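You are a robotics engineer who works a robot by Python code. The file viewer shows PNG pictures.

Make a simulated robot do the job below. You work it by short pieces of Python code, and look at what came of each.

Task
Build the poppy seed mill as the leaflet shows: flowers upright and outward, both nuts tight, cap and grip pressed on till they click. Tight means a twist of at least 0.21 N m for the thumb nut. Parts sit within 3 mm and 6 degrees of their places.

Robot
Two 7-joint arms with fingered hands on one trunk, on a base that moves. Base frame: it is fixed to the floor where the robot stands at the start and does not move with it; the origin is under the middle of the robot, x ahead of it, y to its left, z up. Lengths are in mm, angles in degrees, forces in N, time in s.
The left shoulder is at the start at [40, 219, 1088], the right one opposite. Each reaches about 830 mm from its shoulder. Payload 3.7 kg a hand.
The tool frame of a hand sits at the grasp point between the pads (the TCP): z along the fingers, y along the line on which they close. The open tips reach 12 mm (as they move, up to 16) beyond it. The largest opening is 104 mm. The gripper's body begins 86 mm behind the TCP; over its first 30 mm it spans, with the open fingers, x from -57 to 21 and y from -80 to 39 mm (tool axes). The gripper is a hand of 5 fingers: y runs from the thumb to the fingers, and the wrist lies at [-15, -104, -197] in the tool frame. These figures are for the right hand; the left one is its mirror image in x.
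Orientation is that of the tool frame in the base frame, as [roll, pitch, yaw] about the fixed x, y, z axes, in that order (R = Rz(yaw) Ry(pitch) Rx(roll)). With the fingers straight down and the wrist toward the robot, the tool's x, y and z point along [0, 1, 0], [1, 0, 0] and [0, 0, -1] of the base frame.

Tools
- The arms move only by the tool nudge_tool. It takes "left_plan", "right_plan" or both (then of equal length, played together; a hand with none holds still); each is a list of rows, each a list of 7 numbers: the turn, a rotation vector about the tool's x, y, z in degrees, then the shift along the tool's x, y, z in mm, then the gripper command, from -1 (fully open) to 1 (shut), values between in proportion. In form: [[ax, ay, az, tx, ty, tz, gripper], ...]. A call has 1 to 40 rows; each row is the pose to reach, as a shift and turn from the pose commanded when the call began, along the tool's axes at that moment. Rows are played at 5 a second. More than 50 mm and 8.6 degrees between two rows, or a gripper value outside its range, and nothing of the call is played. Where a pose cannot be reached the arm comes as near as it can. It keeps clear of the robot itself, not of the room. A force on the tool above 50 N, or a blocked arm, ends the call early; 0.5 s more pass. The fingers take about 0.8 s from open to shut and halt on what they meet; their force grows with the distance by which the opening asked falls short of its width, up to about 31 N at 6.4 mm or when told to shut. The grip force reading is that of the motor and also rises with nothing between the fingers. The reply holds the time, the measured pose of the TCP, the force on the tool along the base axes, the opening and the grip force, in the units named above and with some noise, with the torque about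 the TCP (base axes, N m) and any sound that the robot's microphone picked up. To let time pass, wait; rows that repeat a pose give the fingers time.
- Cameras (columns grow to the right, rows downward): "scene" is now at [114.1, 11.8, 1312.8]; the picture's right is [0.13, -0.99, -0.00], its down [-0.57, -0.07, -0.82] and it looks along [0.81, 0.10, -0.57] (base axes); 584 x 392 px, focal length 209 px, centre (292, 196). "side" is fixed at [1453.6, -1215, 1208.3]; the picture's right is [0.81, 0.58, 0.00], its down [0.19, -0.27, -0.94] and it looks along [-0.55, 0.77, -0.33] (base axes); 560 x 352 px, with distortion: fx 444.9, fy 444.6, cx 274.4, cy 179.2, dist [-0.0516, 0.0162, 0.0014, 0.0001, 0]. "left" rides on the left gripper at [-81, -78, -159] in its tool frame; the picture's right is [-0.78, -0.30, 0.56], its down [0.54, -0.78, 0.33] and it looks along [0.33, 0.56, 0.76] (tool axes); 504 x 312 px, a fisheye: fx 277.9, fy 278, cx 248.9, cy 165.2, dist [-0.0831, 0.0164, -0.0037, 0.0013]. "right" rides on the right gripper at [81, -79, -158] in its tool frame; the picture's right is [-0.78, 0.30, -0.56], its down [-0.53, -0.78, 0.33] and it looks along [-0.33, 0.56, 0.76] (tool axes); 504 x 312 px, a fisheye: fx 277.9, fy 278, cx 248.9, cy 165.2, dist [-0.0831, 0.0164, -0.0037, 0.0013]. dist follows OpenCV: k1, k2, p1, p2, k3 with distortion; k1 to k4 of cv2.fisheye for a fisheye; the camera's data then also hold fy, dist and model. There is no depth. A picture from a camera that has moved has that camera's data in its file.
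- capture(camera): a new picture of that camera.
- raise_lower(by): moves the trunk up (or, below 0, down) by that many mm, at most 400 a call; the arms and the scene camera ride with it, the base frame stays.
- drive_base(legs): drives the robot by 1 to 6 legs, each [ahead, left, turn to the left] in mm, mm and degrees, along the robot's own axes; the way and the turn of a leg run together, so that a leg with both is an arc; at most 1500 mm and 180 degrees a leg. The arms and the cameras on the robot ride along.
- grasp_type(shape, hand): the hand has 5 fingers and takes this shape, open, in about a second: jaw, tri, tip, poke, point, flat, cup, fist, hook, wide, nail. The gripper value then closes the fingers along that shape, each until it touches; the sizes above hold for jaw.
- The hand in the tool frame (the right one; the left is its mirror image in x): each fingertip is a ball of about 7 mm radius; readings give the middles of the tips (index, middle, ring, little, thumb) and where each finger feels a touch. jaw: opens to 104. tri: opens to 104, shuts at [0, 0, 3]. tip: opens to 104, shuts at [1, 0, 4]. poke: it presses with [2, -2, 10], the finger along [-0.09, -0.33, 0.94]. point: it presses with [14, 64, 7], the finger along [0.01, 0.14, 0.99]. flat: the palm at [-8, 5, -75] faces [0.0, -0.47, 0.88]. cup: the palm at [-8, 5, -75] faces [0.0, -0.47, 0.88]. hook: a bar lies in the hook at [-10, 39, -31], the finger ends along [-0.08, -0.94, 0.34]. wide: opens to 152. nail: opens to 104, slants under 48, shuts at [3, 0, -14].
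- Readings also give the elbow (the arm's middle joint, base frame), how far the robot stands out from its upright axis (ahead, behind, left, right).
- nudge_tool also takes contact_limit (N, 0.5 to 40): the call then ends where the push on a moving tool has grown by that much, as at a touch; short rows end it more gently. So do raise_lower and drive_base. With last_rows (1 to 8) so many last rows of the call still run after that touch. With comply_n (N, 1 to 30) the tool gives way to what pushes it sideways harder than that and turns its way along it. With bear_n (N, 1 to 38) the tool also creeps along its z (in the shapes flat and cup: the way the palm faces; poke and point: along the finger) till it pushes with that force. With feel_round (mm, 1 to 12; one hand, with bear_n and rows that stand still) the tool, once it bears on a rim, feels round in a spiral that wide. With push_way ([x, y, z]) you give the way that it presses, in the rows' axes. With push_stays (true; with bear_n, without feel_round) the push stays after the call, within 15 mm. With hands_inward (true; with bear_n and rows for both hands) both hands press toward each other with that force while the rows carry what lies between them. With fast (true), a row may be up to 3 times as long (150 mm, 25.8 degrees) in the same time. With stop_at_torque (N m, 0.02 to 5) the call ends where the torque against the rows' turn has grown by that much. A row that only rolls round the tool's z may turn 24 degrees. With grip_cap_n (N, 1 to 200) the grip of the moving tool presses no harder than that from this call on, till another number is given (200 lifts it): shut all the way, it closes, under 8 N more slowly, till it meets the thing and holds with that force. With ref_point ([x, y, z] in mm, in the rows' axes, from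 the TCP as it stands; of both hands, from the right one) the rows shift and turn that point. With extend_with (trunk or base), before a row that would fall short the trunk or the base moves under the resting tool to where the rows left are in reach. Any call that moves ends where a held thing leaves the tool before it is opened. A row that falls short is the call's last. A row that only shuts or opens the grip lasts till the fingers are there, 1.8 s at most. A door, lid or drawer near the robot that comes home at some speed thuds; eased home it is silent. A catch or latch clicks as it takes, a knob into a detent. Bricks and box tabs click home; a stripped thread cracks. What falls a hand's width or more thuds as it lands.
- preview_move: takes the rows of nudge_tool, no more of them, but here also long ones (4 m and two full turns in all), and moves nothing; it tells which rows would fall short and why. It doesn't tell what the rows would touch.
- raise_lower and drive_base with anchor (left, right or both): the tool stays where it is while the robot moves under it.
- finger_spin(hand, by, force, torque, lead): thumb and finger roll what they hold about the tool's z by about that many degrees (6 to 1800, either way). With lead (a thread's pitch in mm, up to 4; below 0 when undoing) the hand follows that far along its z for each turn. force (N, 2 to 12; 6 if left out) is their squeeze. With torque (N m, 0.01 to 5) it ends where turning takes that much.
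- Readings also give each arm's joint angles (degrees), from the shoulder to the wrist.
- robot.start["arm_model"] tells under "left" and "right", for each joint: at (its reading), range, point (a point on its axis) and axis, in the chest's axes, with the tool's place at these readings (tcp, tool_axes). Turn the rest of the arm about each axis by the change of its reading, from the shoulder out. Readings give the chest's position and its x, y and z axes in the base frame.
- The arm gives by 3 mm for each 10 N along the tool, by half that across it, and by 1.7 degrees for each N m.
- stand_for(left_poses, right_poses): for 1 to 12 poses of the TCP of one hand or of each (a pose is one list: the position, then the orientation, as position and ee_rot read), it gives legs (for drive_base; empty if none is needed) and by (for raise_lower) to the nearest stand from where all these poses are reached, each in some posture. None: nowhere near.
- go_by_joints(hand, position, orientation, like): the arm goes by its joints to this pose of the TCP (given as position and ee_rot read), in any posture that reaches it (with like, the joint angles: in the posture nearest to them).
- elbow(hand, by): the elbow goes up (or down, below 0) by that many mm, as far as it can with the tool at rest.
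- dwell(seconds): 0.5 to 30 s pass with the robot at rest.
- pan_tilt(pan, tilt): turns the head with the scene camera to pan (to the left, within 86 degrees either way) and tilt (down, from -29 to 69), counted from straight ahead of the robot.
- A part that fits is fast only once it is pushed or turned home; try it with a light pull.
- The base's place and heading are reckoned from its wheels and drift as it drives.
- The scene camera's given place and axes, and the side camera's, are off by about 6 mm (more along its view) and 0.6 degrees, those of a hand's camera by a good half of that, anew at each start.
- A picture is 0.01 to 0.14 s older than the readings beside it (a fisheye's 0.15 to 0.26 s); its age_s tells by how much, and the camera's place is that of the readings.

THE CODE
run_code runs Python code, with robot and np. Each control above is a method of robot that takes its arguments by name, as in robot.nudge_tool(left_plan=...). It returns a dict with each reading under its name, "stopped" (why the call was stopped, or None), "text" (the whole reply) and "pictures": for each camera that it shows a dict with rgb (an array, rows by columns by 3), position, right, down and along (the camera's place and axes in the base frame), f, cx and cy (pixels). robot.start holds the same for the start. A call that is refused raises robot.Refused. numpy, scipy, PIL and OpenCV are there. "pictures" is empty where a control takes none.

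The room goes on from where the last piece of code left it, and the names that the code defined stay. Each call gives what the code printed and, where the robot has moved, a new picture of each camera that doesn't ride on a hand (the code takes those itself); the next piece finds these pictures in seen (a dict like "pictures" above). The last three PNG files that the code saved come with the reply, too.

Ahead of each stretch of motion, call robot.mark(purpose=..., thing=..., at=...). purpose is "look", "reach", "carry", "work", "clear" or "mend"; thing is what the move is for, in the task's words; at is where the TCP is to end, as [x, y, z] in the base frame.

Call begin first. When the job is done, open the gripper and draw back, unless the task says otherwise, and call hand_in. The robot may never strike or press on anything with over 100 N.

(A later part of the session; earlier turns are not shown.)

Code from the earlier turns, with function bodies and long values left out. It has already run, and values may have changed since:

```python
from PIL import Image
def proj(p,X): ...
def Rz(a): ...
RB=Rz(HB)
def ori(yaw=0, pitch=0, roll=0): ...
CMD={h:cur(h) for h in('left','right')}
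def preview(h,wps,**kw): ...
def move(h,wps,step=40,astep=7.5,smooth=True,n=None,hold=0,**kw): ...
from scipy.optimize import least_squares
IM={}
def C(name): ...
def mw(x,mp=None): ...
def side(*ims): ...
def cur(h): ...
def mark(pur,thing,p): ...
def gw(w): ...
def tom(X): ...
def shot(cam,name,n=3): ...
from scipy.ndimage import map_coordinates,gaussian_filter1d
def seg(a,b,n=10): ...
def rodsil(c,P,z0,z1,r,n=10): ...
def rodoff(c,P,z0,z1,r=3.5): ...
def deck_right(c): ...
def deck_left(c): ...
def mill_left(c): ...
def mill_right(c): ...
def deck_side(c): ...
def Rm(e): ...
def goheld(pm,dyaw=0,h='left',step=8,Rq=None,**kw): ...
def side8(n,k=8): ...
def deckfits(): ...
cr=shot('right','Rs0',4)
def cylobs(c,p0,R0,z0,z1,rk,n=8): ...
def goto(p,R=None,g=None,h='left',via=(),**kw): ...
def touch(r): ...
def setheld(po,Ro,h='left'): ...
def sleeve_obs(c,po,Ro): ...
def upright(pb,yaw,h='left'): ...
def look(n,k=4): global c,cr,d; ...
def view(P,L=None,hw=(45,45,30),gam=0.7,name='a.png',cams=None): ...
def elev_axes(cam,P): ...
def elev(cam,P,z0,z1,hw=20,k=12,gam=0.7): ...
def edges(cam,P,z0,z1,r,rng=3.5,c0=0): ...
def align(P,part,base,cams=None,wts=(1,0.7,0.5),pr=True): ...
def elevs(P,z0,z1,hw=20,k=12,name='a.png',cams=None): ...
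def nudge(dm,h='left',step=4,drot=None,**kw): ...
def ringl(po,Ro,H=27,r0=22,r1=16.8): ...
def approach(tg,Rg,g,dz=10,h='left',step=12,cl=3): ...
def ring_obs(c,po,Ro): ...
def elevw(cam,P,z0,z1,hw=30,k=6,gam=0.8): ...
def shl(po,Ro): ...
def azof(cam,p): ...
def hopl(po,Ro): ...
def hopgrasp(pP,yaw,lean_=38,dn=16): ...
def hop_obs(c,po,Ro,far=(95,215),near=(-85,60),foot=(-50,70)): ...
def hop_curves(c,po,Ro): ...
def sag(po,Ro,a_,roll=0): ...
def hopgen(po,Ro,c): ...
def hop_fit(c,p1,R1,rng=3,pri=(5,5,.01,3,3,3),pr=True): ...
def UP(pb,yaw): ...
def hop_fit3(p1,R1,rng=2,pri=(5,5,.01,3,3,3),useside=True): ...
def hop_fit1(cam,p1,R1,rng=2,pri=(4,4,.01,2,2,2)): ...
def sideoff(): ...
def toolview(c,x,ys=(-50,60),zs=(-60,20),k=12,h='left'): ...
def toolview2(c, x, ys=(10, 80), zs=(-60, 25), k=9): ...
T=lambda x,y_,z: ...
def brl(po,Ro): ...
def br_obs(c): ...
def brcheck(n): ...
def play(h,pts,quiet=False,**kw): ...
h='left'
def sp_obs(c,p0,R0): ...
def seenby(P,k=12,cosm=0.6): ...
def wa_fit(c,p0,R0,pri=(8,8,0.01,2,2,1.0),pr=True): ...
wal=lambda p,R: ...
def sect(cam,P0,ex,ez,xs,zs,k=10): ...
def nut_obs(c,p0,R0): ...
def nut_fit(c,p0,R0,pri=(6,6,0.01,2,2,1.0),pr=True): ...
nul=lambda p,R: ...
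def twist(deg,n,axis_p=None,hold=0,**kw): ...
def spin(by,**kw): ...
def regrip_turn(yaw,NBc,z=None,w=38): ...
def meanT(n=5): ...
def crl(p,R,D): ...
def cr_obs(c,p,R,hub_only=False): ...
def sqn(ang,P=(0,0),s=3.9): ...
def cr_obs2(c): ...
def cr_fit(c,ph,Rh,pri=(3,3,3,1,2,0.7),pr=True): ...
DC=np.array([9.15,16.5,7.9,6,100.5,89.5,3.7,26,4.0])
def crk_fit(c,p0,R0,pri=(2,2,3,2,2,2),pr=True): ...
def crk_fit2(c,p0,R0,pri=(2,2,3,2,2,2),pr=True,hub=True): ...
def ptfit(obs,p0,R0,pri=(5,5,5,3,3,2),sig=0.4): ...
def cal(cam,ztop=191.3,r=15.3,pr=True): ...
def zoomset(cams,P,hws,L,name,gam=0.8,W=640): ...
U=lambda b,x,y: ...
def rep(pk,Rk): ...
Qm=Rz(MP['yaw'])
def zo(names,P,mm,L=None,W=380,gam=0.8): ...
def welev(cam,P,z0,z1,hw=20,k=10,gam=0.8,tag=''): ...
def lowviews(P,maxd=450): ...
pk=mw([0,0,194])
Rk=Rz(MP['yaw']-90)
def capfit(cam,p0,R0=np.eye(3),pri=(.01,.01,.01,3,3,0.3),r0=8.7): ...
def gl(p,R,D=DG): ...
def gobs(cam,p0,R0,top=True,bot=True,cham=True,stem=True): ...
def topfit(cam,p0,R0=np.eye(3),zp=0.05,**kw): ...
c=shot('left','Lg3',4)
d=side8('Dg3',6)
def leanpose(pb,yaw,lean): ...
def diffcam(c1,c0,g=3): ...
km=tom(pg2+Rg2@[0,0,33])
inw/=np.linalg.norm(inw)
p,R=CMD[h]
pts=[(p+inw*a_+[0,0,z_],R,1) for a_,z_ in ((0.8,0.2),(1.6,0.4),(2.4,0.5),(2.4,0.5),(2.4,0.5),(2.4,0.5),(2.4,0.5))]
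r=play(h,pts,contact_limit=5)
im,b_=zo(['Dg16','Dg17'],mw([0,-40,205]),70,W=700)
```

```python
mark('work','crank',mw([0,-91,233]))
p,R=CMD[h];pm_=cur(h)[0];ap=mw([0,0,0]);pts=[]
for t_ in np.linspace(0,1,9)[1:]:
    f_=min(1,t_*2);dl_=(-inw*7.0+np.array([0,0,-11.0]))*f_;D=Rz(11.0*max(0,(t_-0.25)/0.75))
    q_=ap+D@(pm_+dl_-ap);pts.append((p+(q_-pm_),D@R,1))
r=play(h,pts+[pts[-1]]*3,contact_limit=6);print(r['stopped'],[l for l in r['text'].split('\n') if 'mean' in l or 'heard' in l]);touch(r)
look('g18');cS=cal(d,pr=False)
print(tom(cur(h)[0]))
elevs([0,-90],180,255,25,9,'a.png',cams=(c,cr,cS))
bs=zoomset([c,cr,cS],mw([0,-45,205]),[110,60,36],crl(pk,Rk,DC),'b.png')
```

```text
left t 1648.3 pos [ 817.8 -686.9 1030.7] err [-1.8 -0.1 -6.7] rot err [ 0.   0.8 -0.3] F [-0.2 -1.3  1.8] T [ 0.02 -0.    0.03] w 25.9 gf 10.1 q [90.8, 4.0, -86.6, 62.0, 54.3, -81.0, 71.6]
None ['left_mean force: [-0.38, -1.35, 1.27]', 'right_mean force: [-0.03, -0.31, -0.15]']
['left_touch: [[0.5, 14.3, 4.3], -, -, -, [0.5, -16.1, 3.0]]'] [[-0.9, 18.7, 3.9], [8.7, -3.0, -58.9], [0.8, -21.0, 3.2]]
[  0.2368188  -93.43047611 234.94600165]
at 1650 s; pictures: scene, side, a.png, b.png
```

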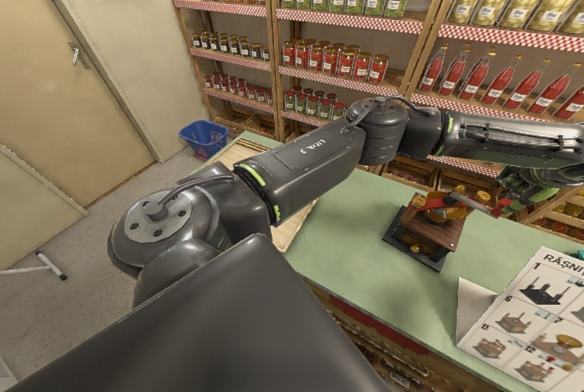

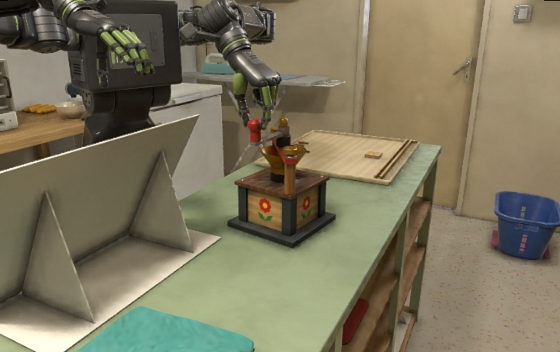

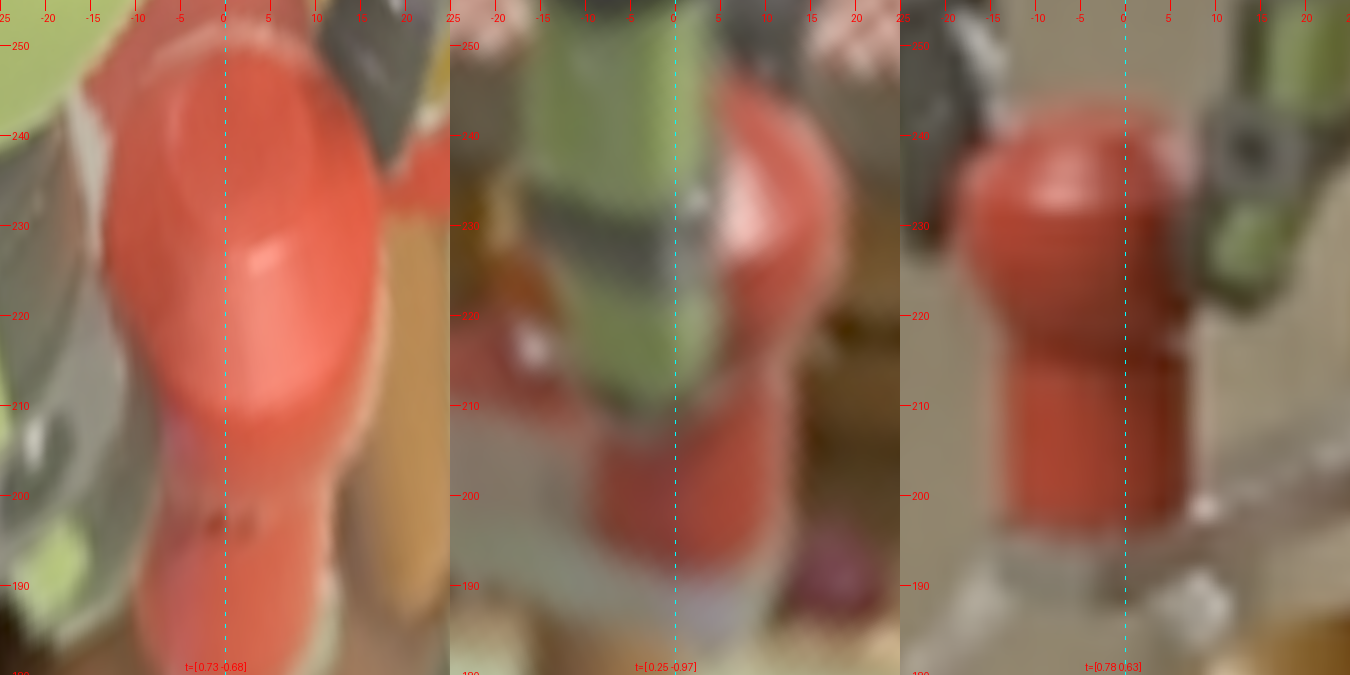

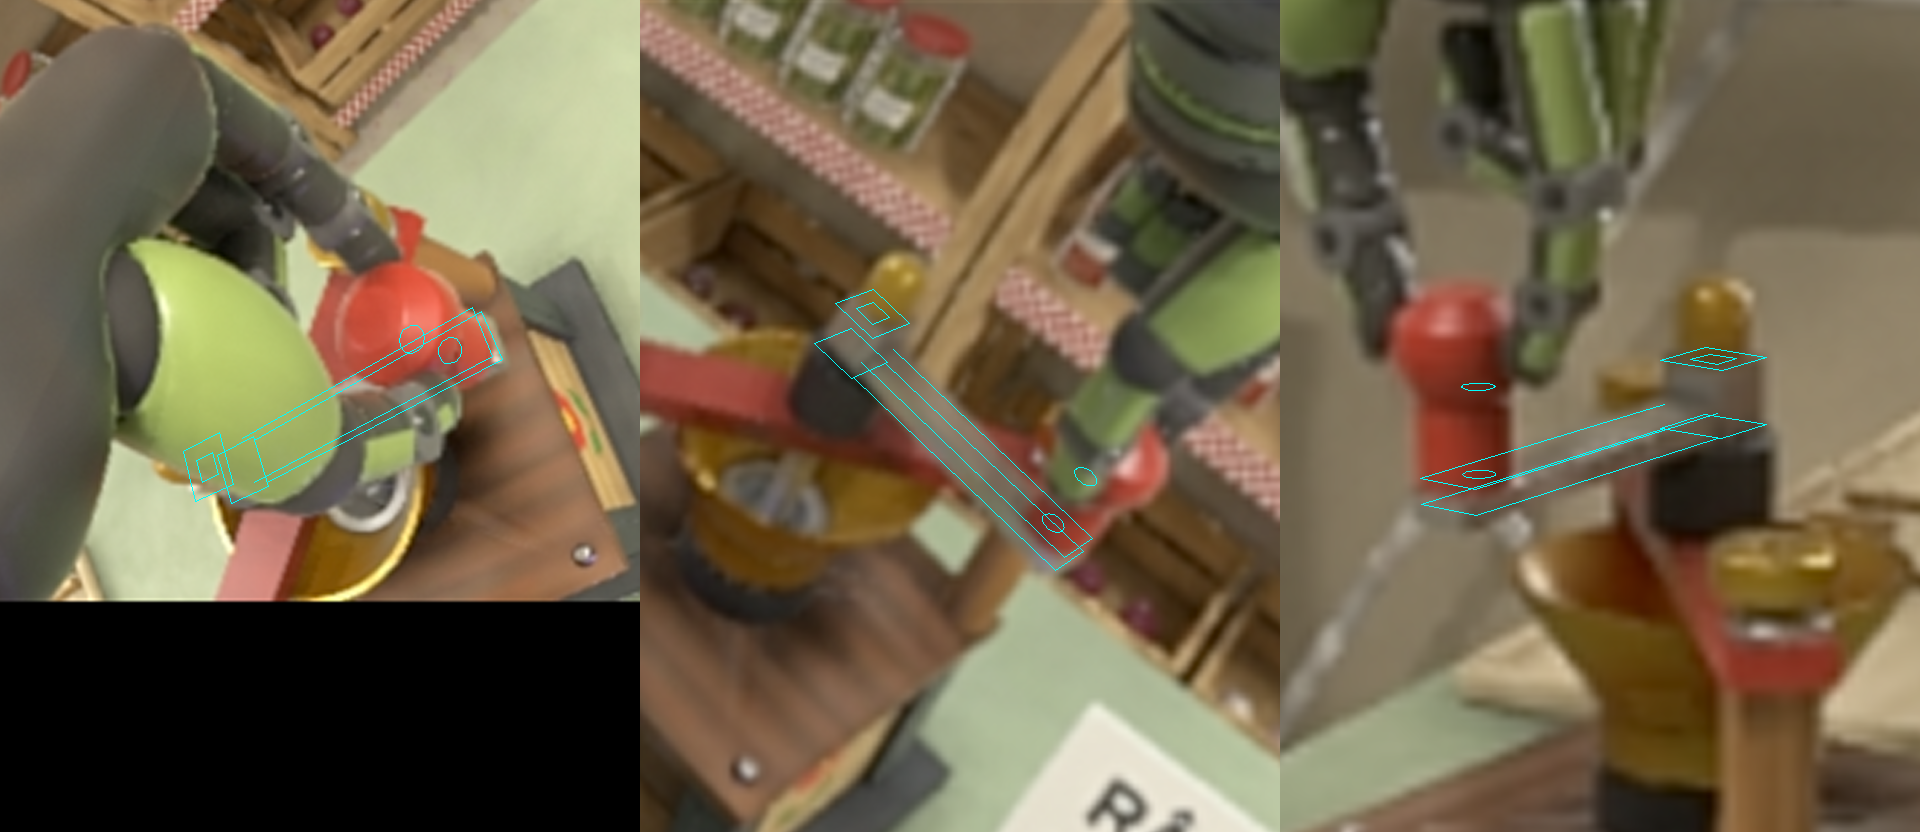

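```python
p,R=CMD[h];pm_=cur(h)[0];p1=p+Qm@[1.8,0.3,1.0]
r=play(h,[(p+Qm@[1.0,0.2,0.6],R,1),(p1,R,1),(p1,R,1)],quiet=True)
mark('clear','grip',pm_+[-60,110,75])
r=play(h,[(p1,R,gw(36)),(p1,R,gw(48))],quiet=True);touch(r)
r=move(h,[(p1+[0,0,36],R,gw(54))],step=12,contact_limit=3);print(r['stopped'])
look('f0',6);cS=cal(d);cL=cal(c)
elevs([0,-90],180,255,25,9,'a.png',cams=(cL,cr,cS))
bs=zoomset([cL,cr,cS],mw([0,-45,205]),[110,60,36],crl(pk,Rk,DC),'b.png')
```

```text
[] [[0.0, 31.4, 3.7], [8.0, -4.5, -47.2], [1.1, -32.6, 3.1]]
left t 1656.2 pos [ 821.  -686.5 1066.2] err [-0.5  0.3 -8.3] rot err [ 0.1  0.7 -0.4] F [ 1.   0.  -0.8] T [ 0.03  0.   -0.02] w 52.8 gf 0.0 q [93.8, 3.3, -84.3, 60.0, 55.9, -83.3, 68.7]
None
edgefit [-0.    0.   -0.    0.72  0.33 -0.17] dims [15.1] sd [0.01 0.01 0.01 0.86 1.82 0.53 0.17] mean res [0.03, 0.09, -0.19, 0.03, -0.14]
edgefit [-0.    0.    0.    2.7  -0.76  0.25] dims [15.28] sd [0.01 0.01 0.01 0.86 1.12 1.68 0.22] mean res [-0.05, -0.11, 0.03, -0.07, -0.2]
at 1658 s; pictures: scene, side, a.png, b.png
```

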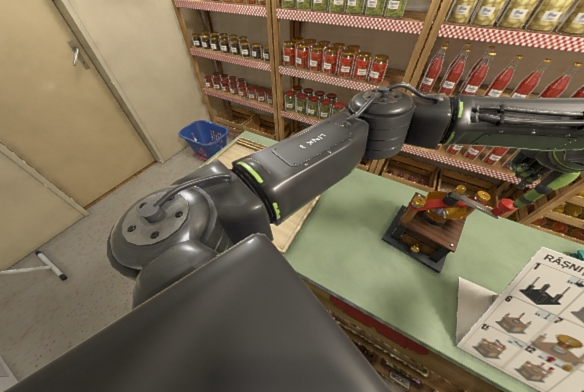

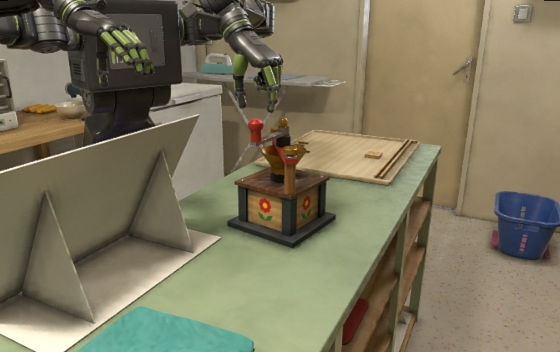

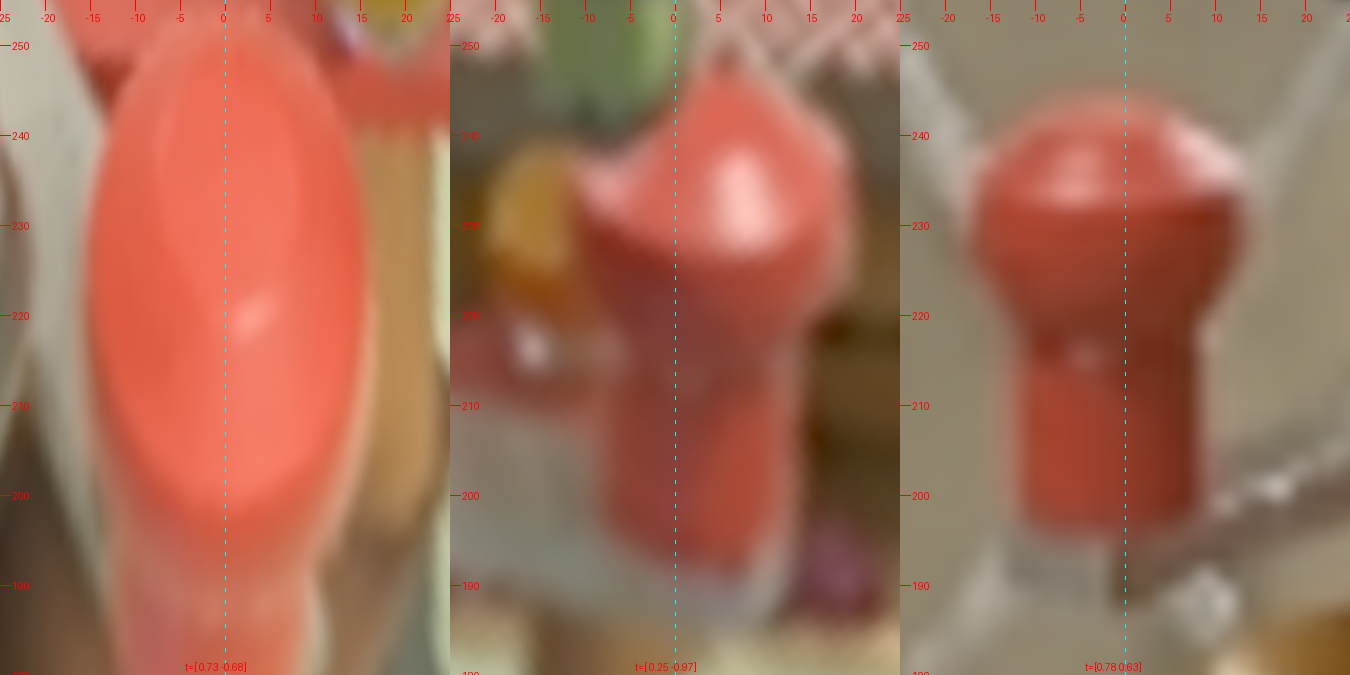

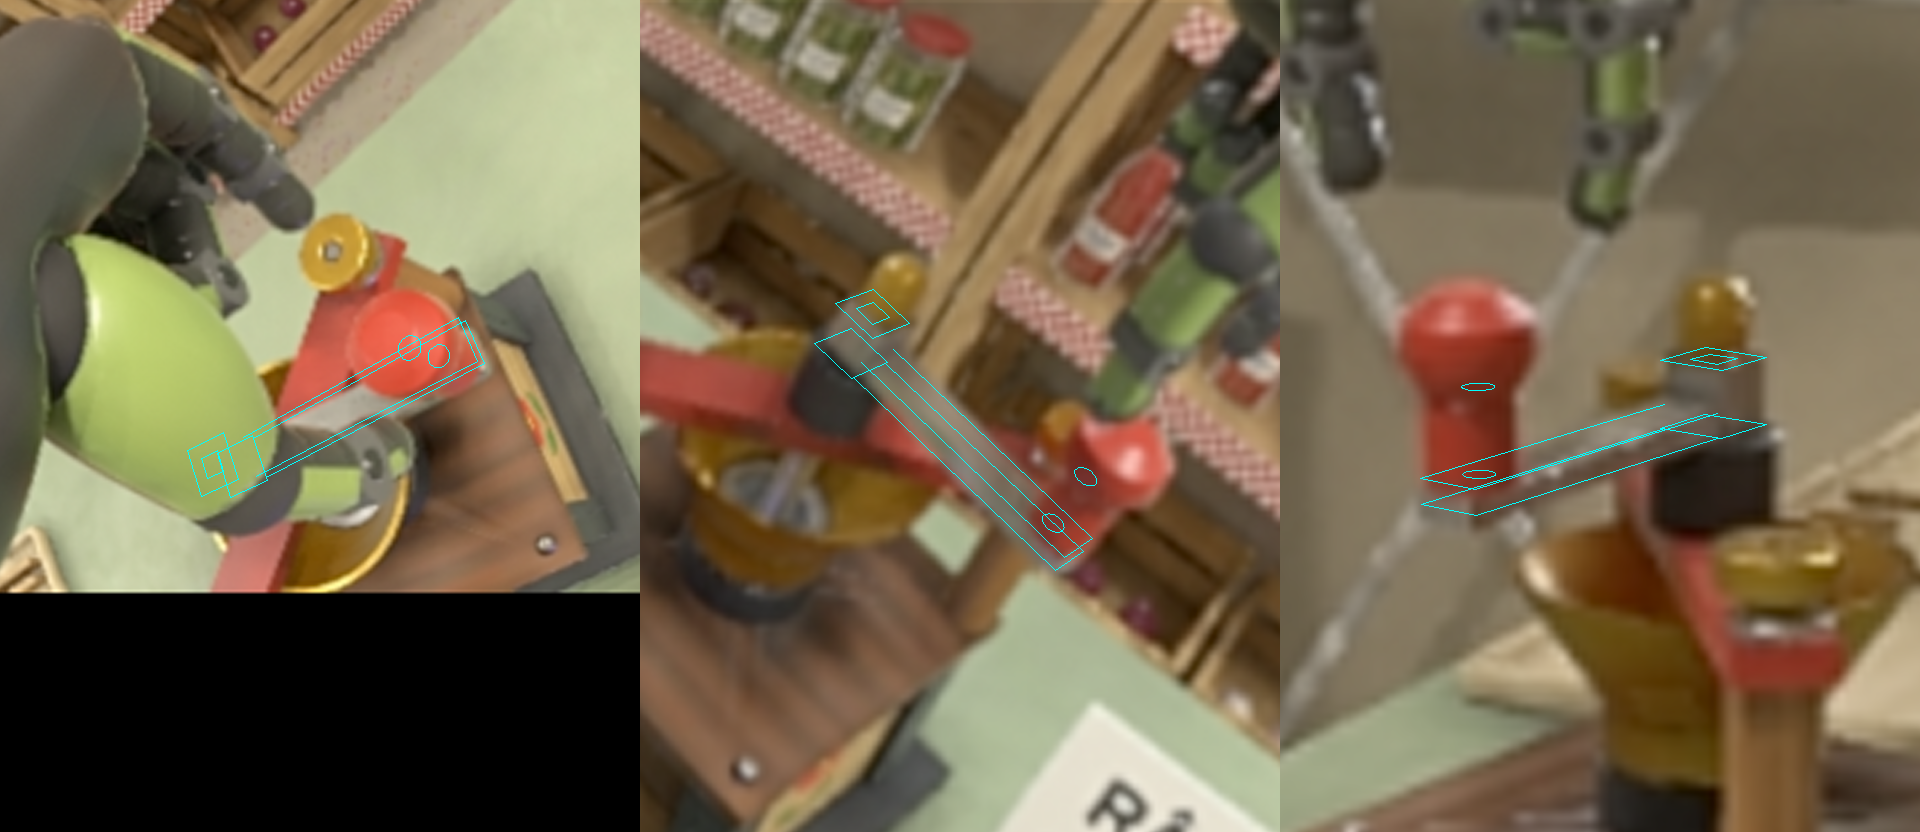

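```python
wp=[(np.array([800,-600,1090.]),ori(-25),gw(80)),(np.array([720,-390,1075.]),ori(-55),-1)]
r=preview(h,wp,step=36,astep=8)
if 'every row is in reach' in r['text']:
    mark('clear','mill',wp[-1][0])
    r=move(h,wp,step=36,astep=8);print(r['stopped'],[l for l in r['text'].split('\n') if 'heard' in l])
    look('f1',6);s_=shot('scene','Sf1',6)
    im,b_=zo([c,cr],mw([0,-10,115]),165,W=950);im.save('a.png')
    im,b_=zo([d,s_],mw([0,-10,115]),165,W=950);im.save('b.png')
```

```text
9 rows: every row is in reach
left fingertips at the last pose, as now bent (base frame): [[800.0, -286.0, 1065.0], [781.0, -253.0, 1116.0], [790.0, -240.0, 1125.0], [796.0, -231.0, 1131.0], [752.0, -238.0, 1067.0]]
left t 1662.9 pos [ 722.9 -388.8 1068.7] err [ 2.9  1.2 -6.3] rot err [ 0.1  0.5 -0. ] F [ 1.1 -0.9  0.3] T [ 0.02 -0.    0.  ] w 99.1 gf 0.1 q [88.8, 70.3, -75.5, 123.2, 83.5, -67.2, 23.1]
None []
at 1665 s; pictures: scene, side, a.png, b.png
```

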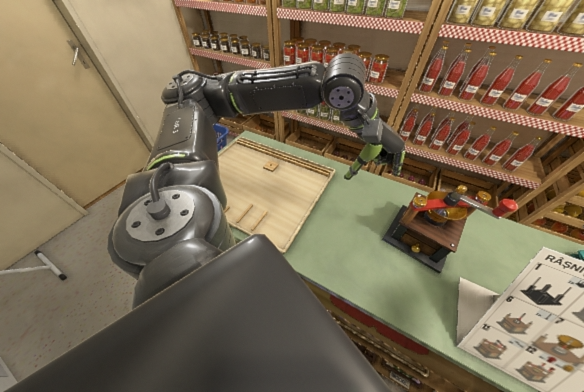

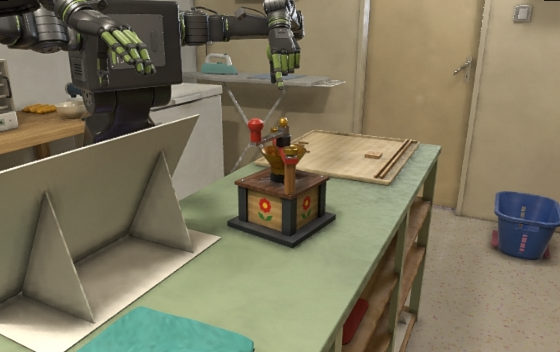

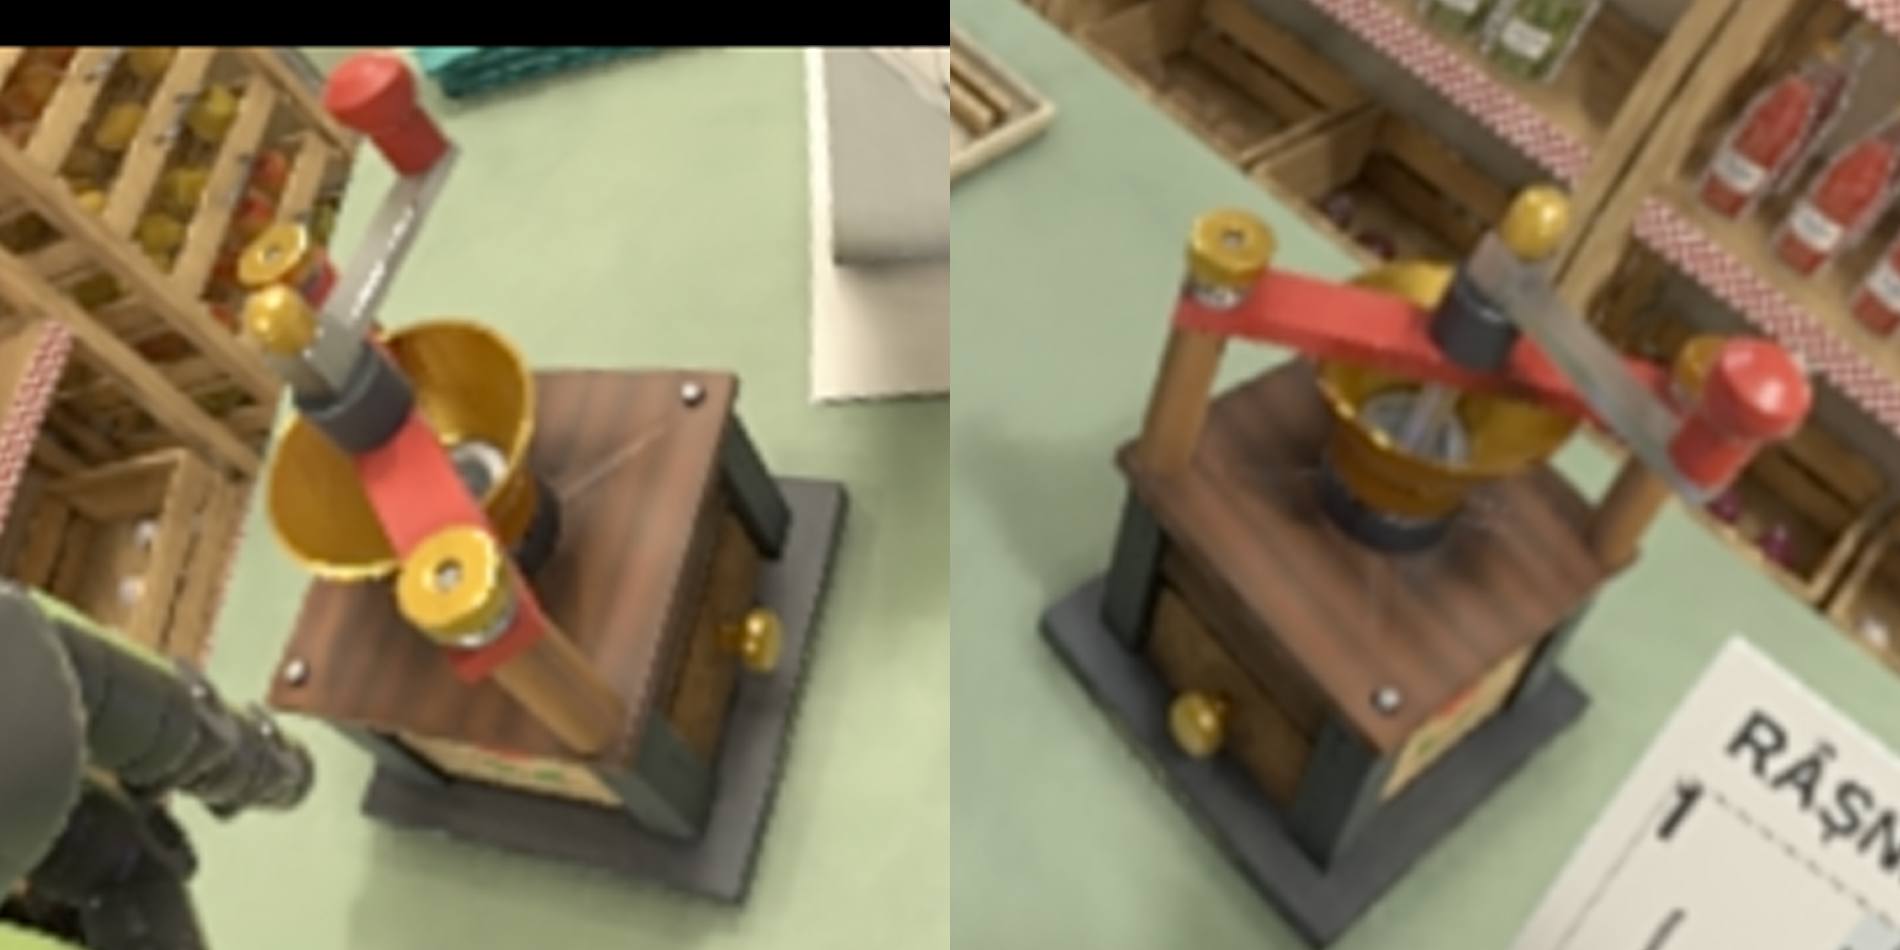

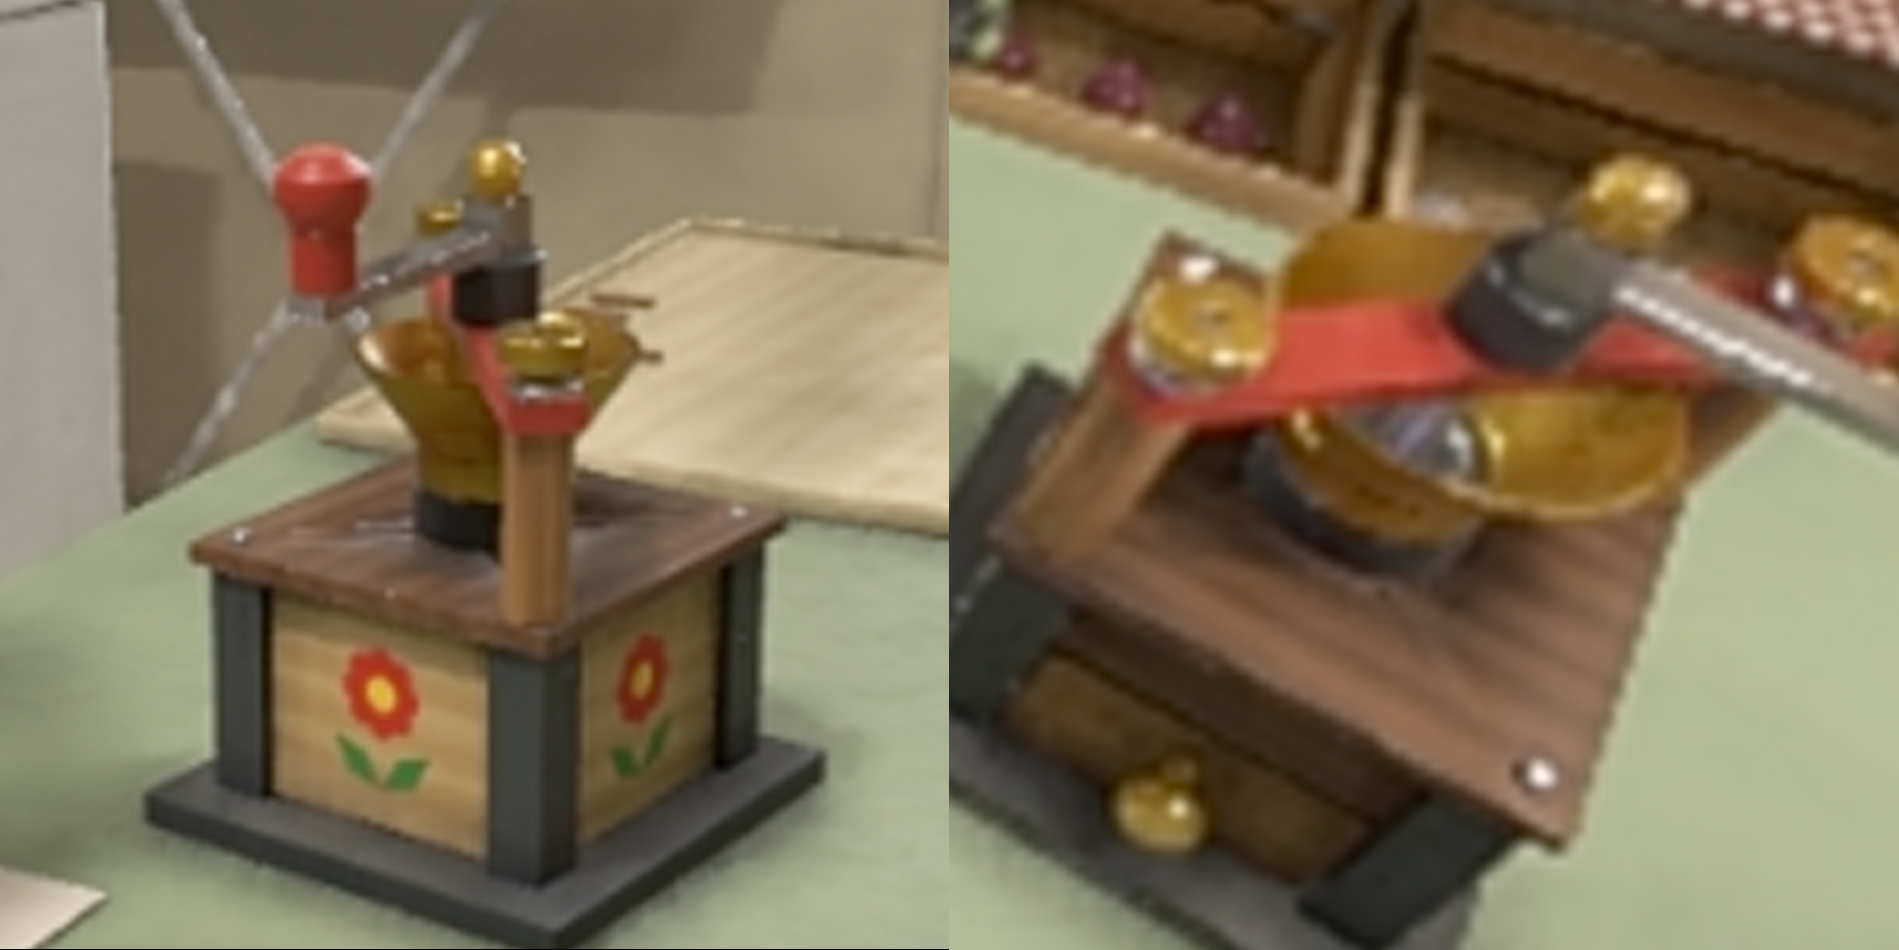

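```python
def regshift(n0,n1,P,hw,hh2=None):
    c0,c1=C(n0),C(n1);u_,v_=proj(c0,P);hh2=hh2 or hw
    ys,xs=np.mgrid[-hh2:hh2+.01:0.5,-hw:hw+.01:0.5];ys=ys+v_;xs=xs+u_
    def ch(cam):
        a_=np.asarray(cam['rgb']).astype(float);return [a_[...,i] for i in range(3)]
    A0=np.stack([map_coordinates(x,[ys,xs],order=3) for x in ch(c0)]);B_=ch(c1)
    def res(x):
        A1=np.stack([map_coordinates(b,[ys+x[1],xs+x[0]],order=3) for b in B_]);return (A1*x[2]+x[3]-A0).ravel()
    s=least_squares(res,[0,0,1,0],loss='soft_l1',f_scale=5,diff_step=None,x_scale=[1,1,.1,10]);return s.x[:2]*np.linalg.norm(P-c0['position'])/c0['f']
for n in ['Dp8','Dp9','Dp12','Dg2','Dg3','Dg4','Dg6','Dg7','Dg11','Dp13','Dg12','Dg14','Df0','Df1']:
    print(n,'cap (right,down) mm',regshift('Dg1',n,mw([0,0,224]),5.5,5).round(2),'BR nut',regshift('Dg1',n,mw([62.9,-62.9,180]),9,7).round(2),'hopper',regshift('Dg1',n,mw([-20,-25,135]),9,9).round(2))
print('vs after tightening',regshift('Dn22','Df1',mw([62.9,-62.9,180]),9,7).round(2),regshift('Dn22','Df1',mw([-62.9,62.9,186]),5,3).round(2),regshift('Dn22','Df1',mw([0,-80,40]),30,20).round(2))
side(*[elev(C(n),[0,0],180,240,16,15,gam=.8) for n in ('Dp8','Dg1','Dg3','Df1')]).save('a.png')
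im,b_=zo(['Rn22','Rg4','Rf1'] if 'Rn22' in IM else ['Rc14','Rg4','Rf1'],mw([0,0,150]),120,W=650);im.save('b.png')
```

```text
Dp8 cap (right,down) mm [-1.16 -1.69] BR nut [0.04 0.05] hopper [-0.04 -0.11]
Dp9 cap (right,down) mm [-0.27 -0.21] BR nut [0.07 0.04] hopper [-0.01 -0.1 ]
Dp12 cap (right,down) mm [ 0.03 -0.09] BR nut [ 0.   -0.03] hopper [-0.   -0.15]
Dg2 cap (right,down) mm [-0.   -0.05] BR nut [0.01 0.  ] hopper [ 0.01 -0.  ]
Dg3 cap (right,down) mm [0.   0.01] BR nut [-0. -0.] hopper [0.03 0.02]
Dg4 cap (right,down) mm [ 0.67 -0.24] BR nut [ 0.06 -0.02] hopper [ 0.   -0.15]
Dg6 cap (right,down) mm [ 0.35 -0.26] BR nut [ 0.06 -0.01] hopper [ 0.01 -0.14]
Dg7 cap (right,down) mm [ 0.19 -0.07] BR nut [0.07 0.  ] hopper [-0.   -0.15]
Dg11 cap (right,down) mm [ 0.32 -0.03] BR nut [ 0.06 -0.01] hopper [-0.   -0.16]
Dp13 cap (right,down) mm [-0.31  0.06] BR nut [-0.01 -0.03] hopper [ 0.03 -0.13]
Dg12 cap (right,down) mm [ 0.05 -0.67] BR nut [ 0.11 -0.04] hopper [ 0.16 -0.24]
Dg14 cap (right,down) mm [ 0.16 -0.37] BR nut [ 0.17 -0.  ] hopper [ 0.22 -0.21]
Df0 cap (right,down) mm [ 0.52 -0.35] BR nut [ 0.05 -0.02] hopper [ 0.19 -0.18]
Df1 cap (right,down) mm [-0.01 -0.05] BR nut [ 0.17 -0.  ] hopper [ 0.2  -0.17]
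vs after tightening [ 0.21 -0.02] [-0.47 -0.25] [-0.   -0.05]
at 1665 s; pictures: a.png, b.png
```

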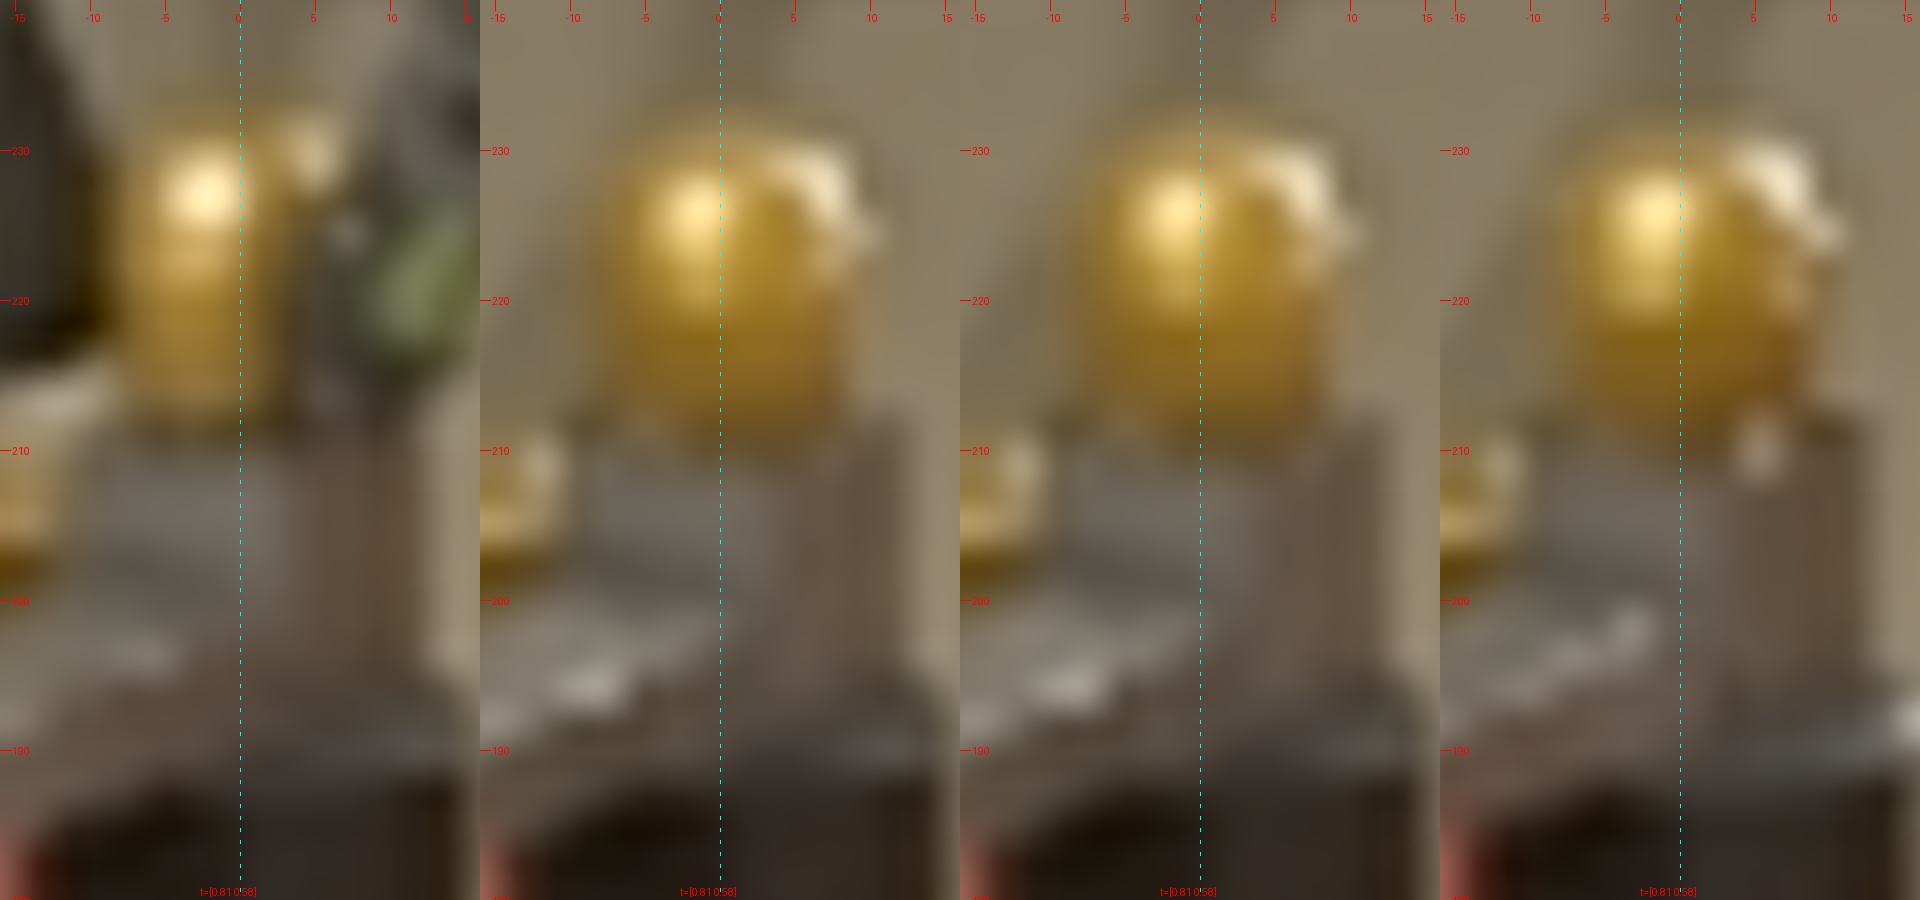

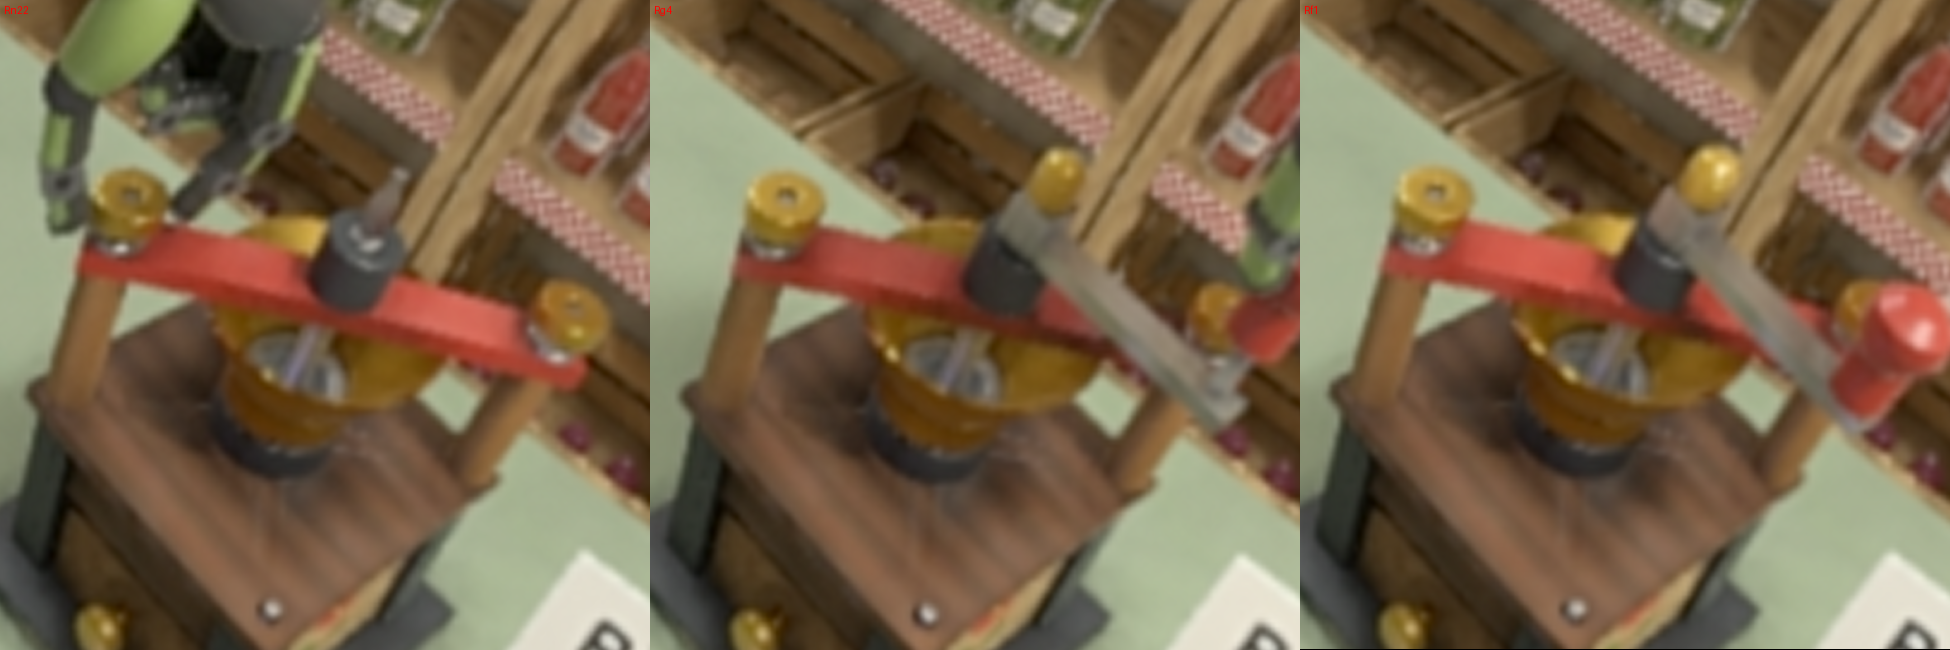

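```python
names=['Dg6','Dg7','Dg8','Dg9','Dg11','Dg18','Df1'];cen={'Dg6':[4.5,-91],'Dg7':[4.5,-91],'Dg8':[5.5,-90],'Dg9':[4,-90],'Dg11':[-1,-91],'Dg18':[-2.5,-91],'Df1':[-1,-91]}
row1=side(*[elev(C(n),cen[n],178,222,15,9,gam=.9) for n in names]);row2=side(*[elev(diffcam(C(n),C('Dn22'),2.5),cen[n],178,222,15,9,gam=1) for n in names])
im=Image.new('RGB',(row1.width,row1.height*2));im.paste(row1,(0,0));im.paste(row2,(0,row1.height));im.save('a.png')
names=['Rg6','Rg7','Rg8','Rg9','Rg11','Rg18','Rf1']
side(*[elev(C(n),cen['D'+n[1:]],172,222,15,9,gam=.9) for n in names]).save('b.png')
im,b_=zo(['Lf1'],mw([0,-90,205]),30,W=800);im.save('c.png')
```

```text
at 1665 s; pictures: a.png, b.png, c.png
```

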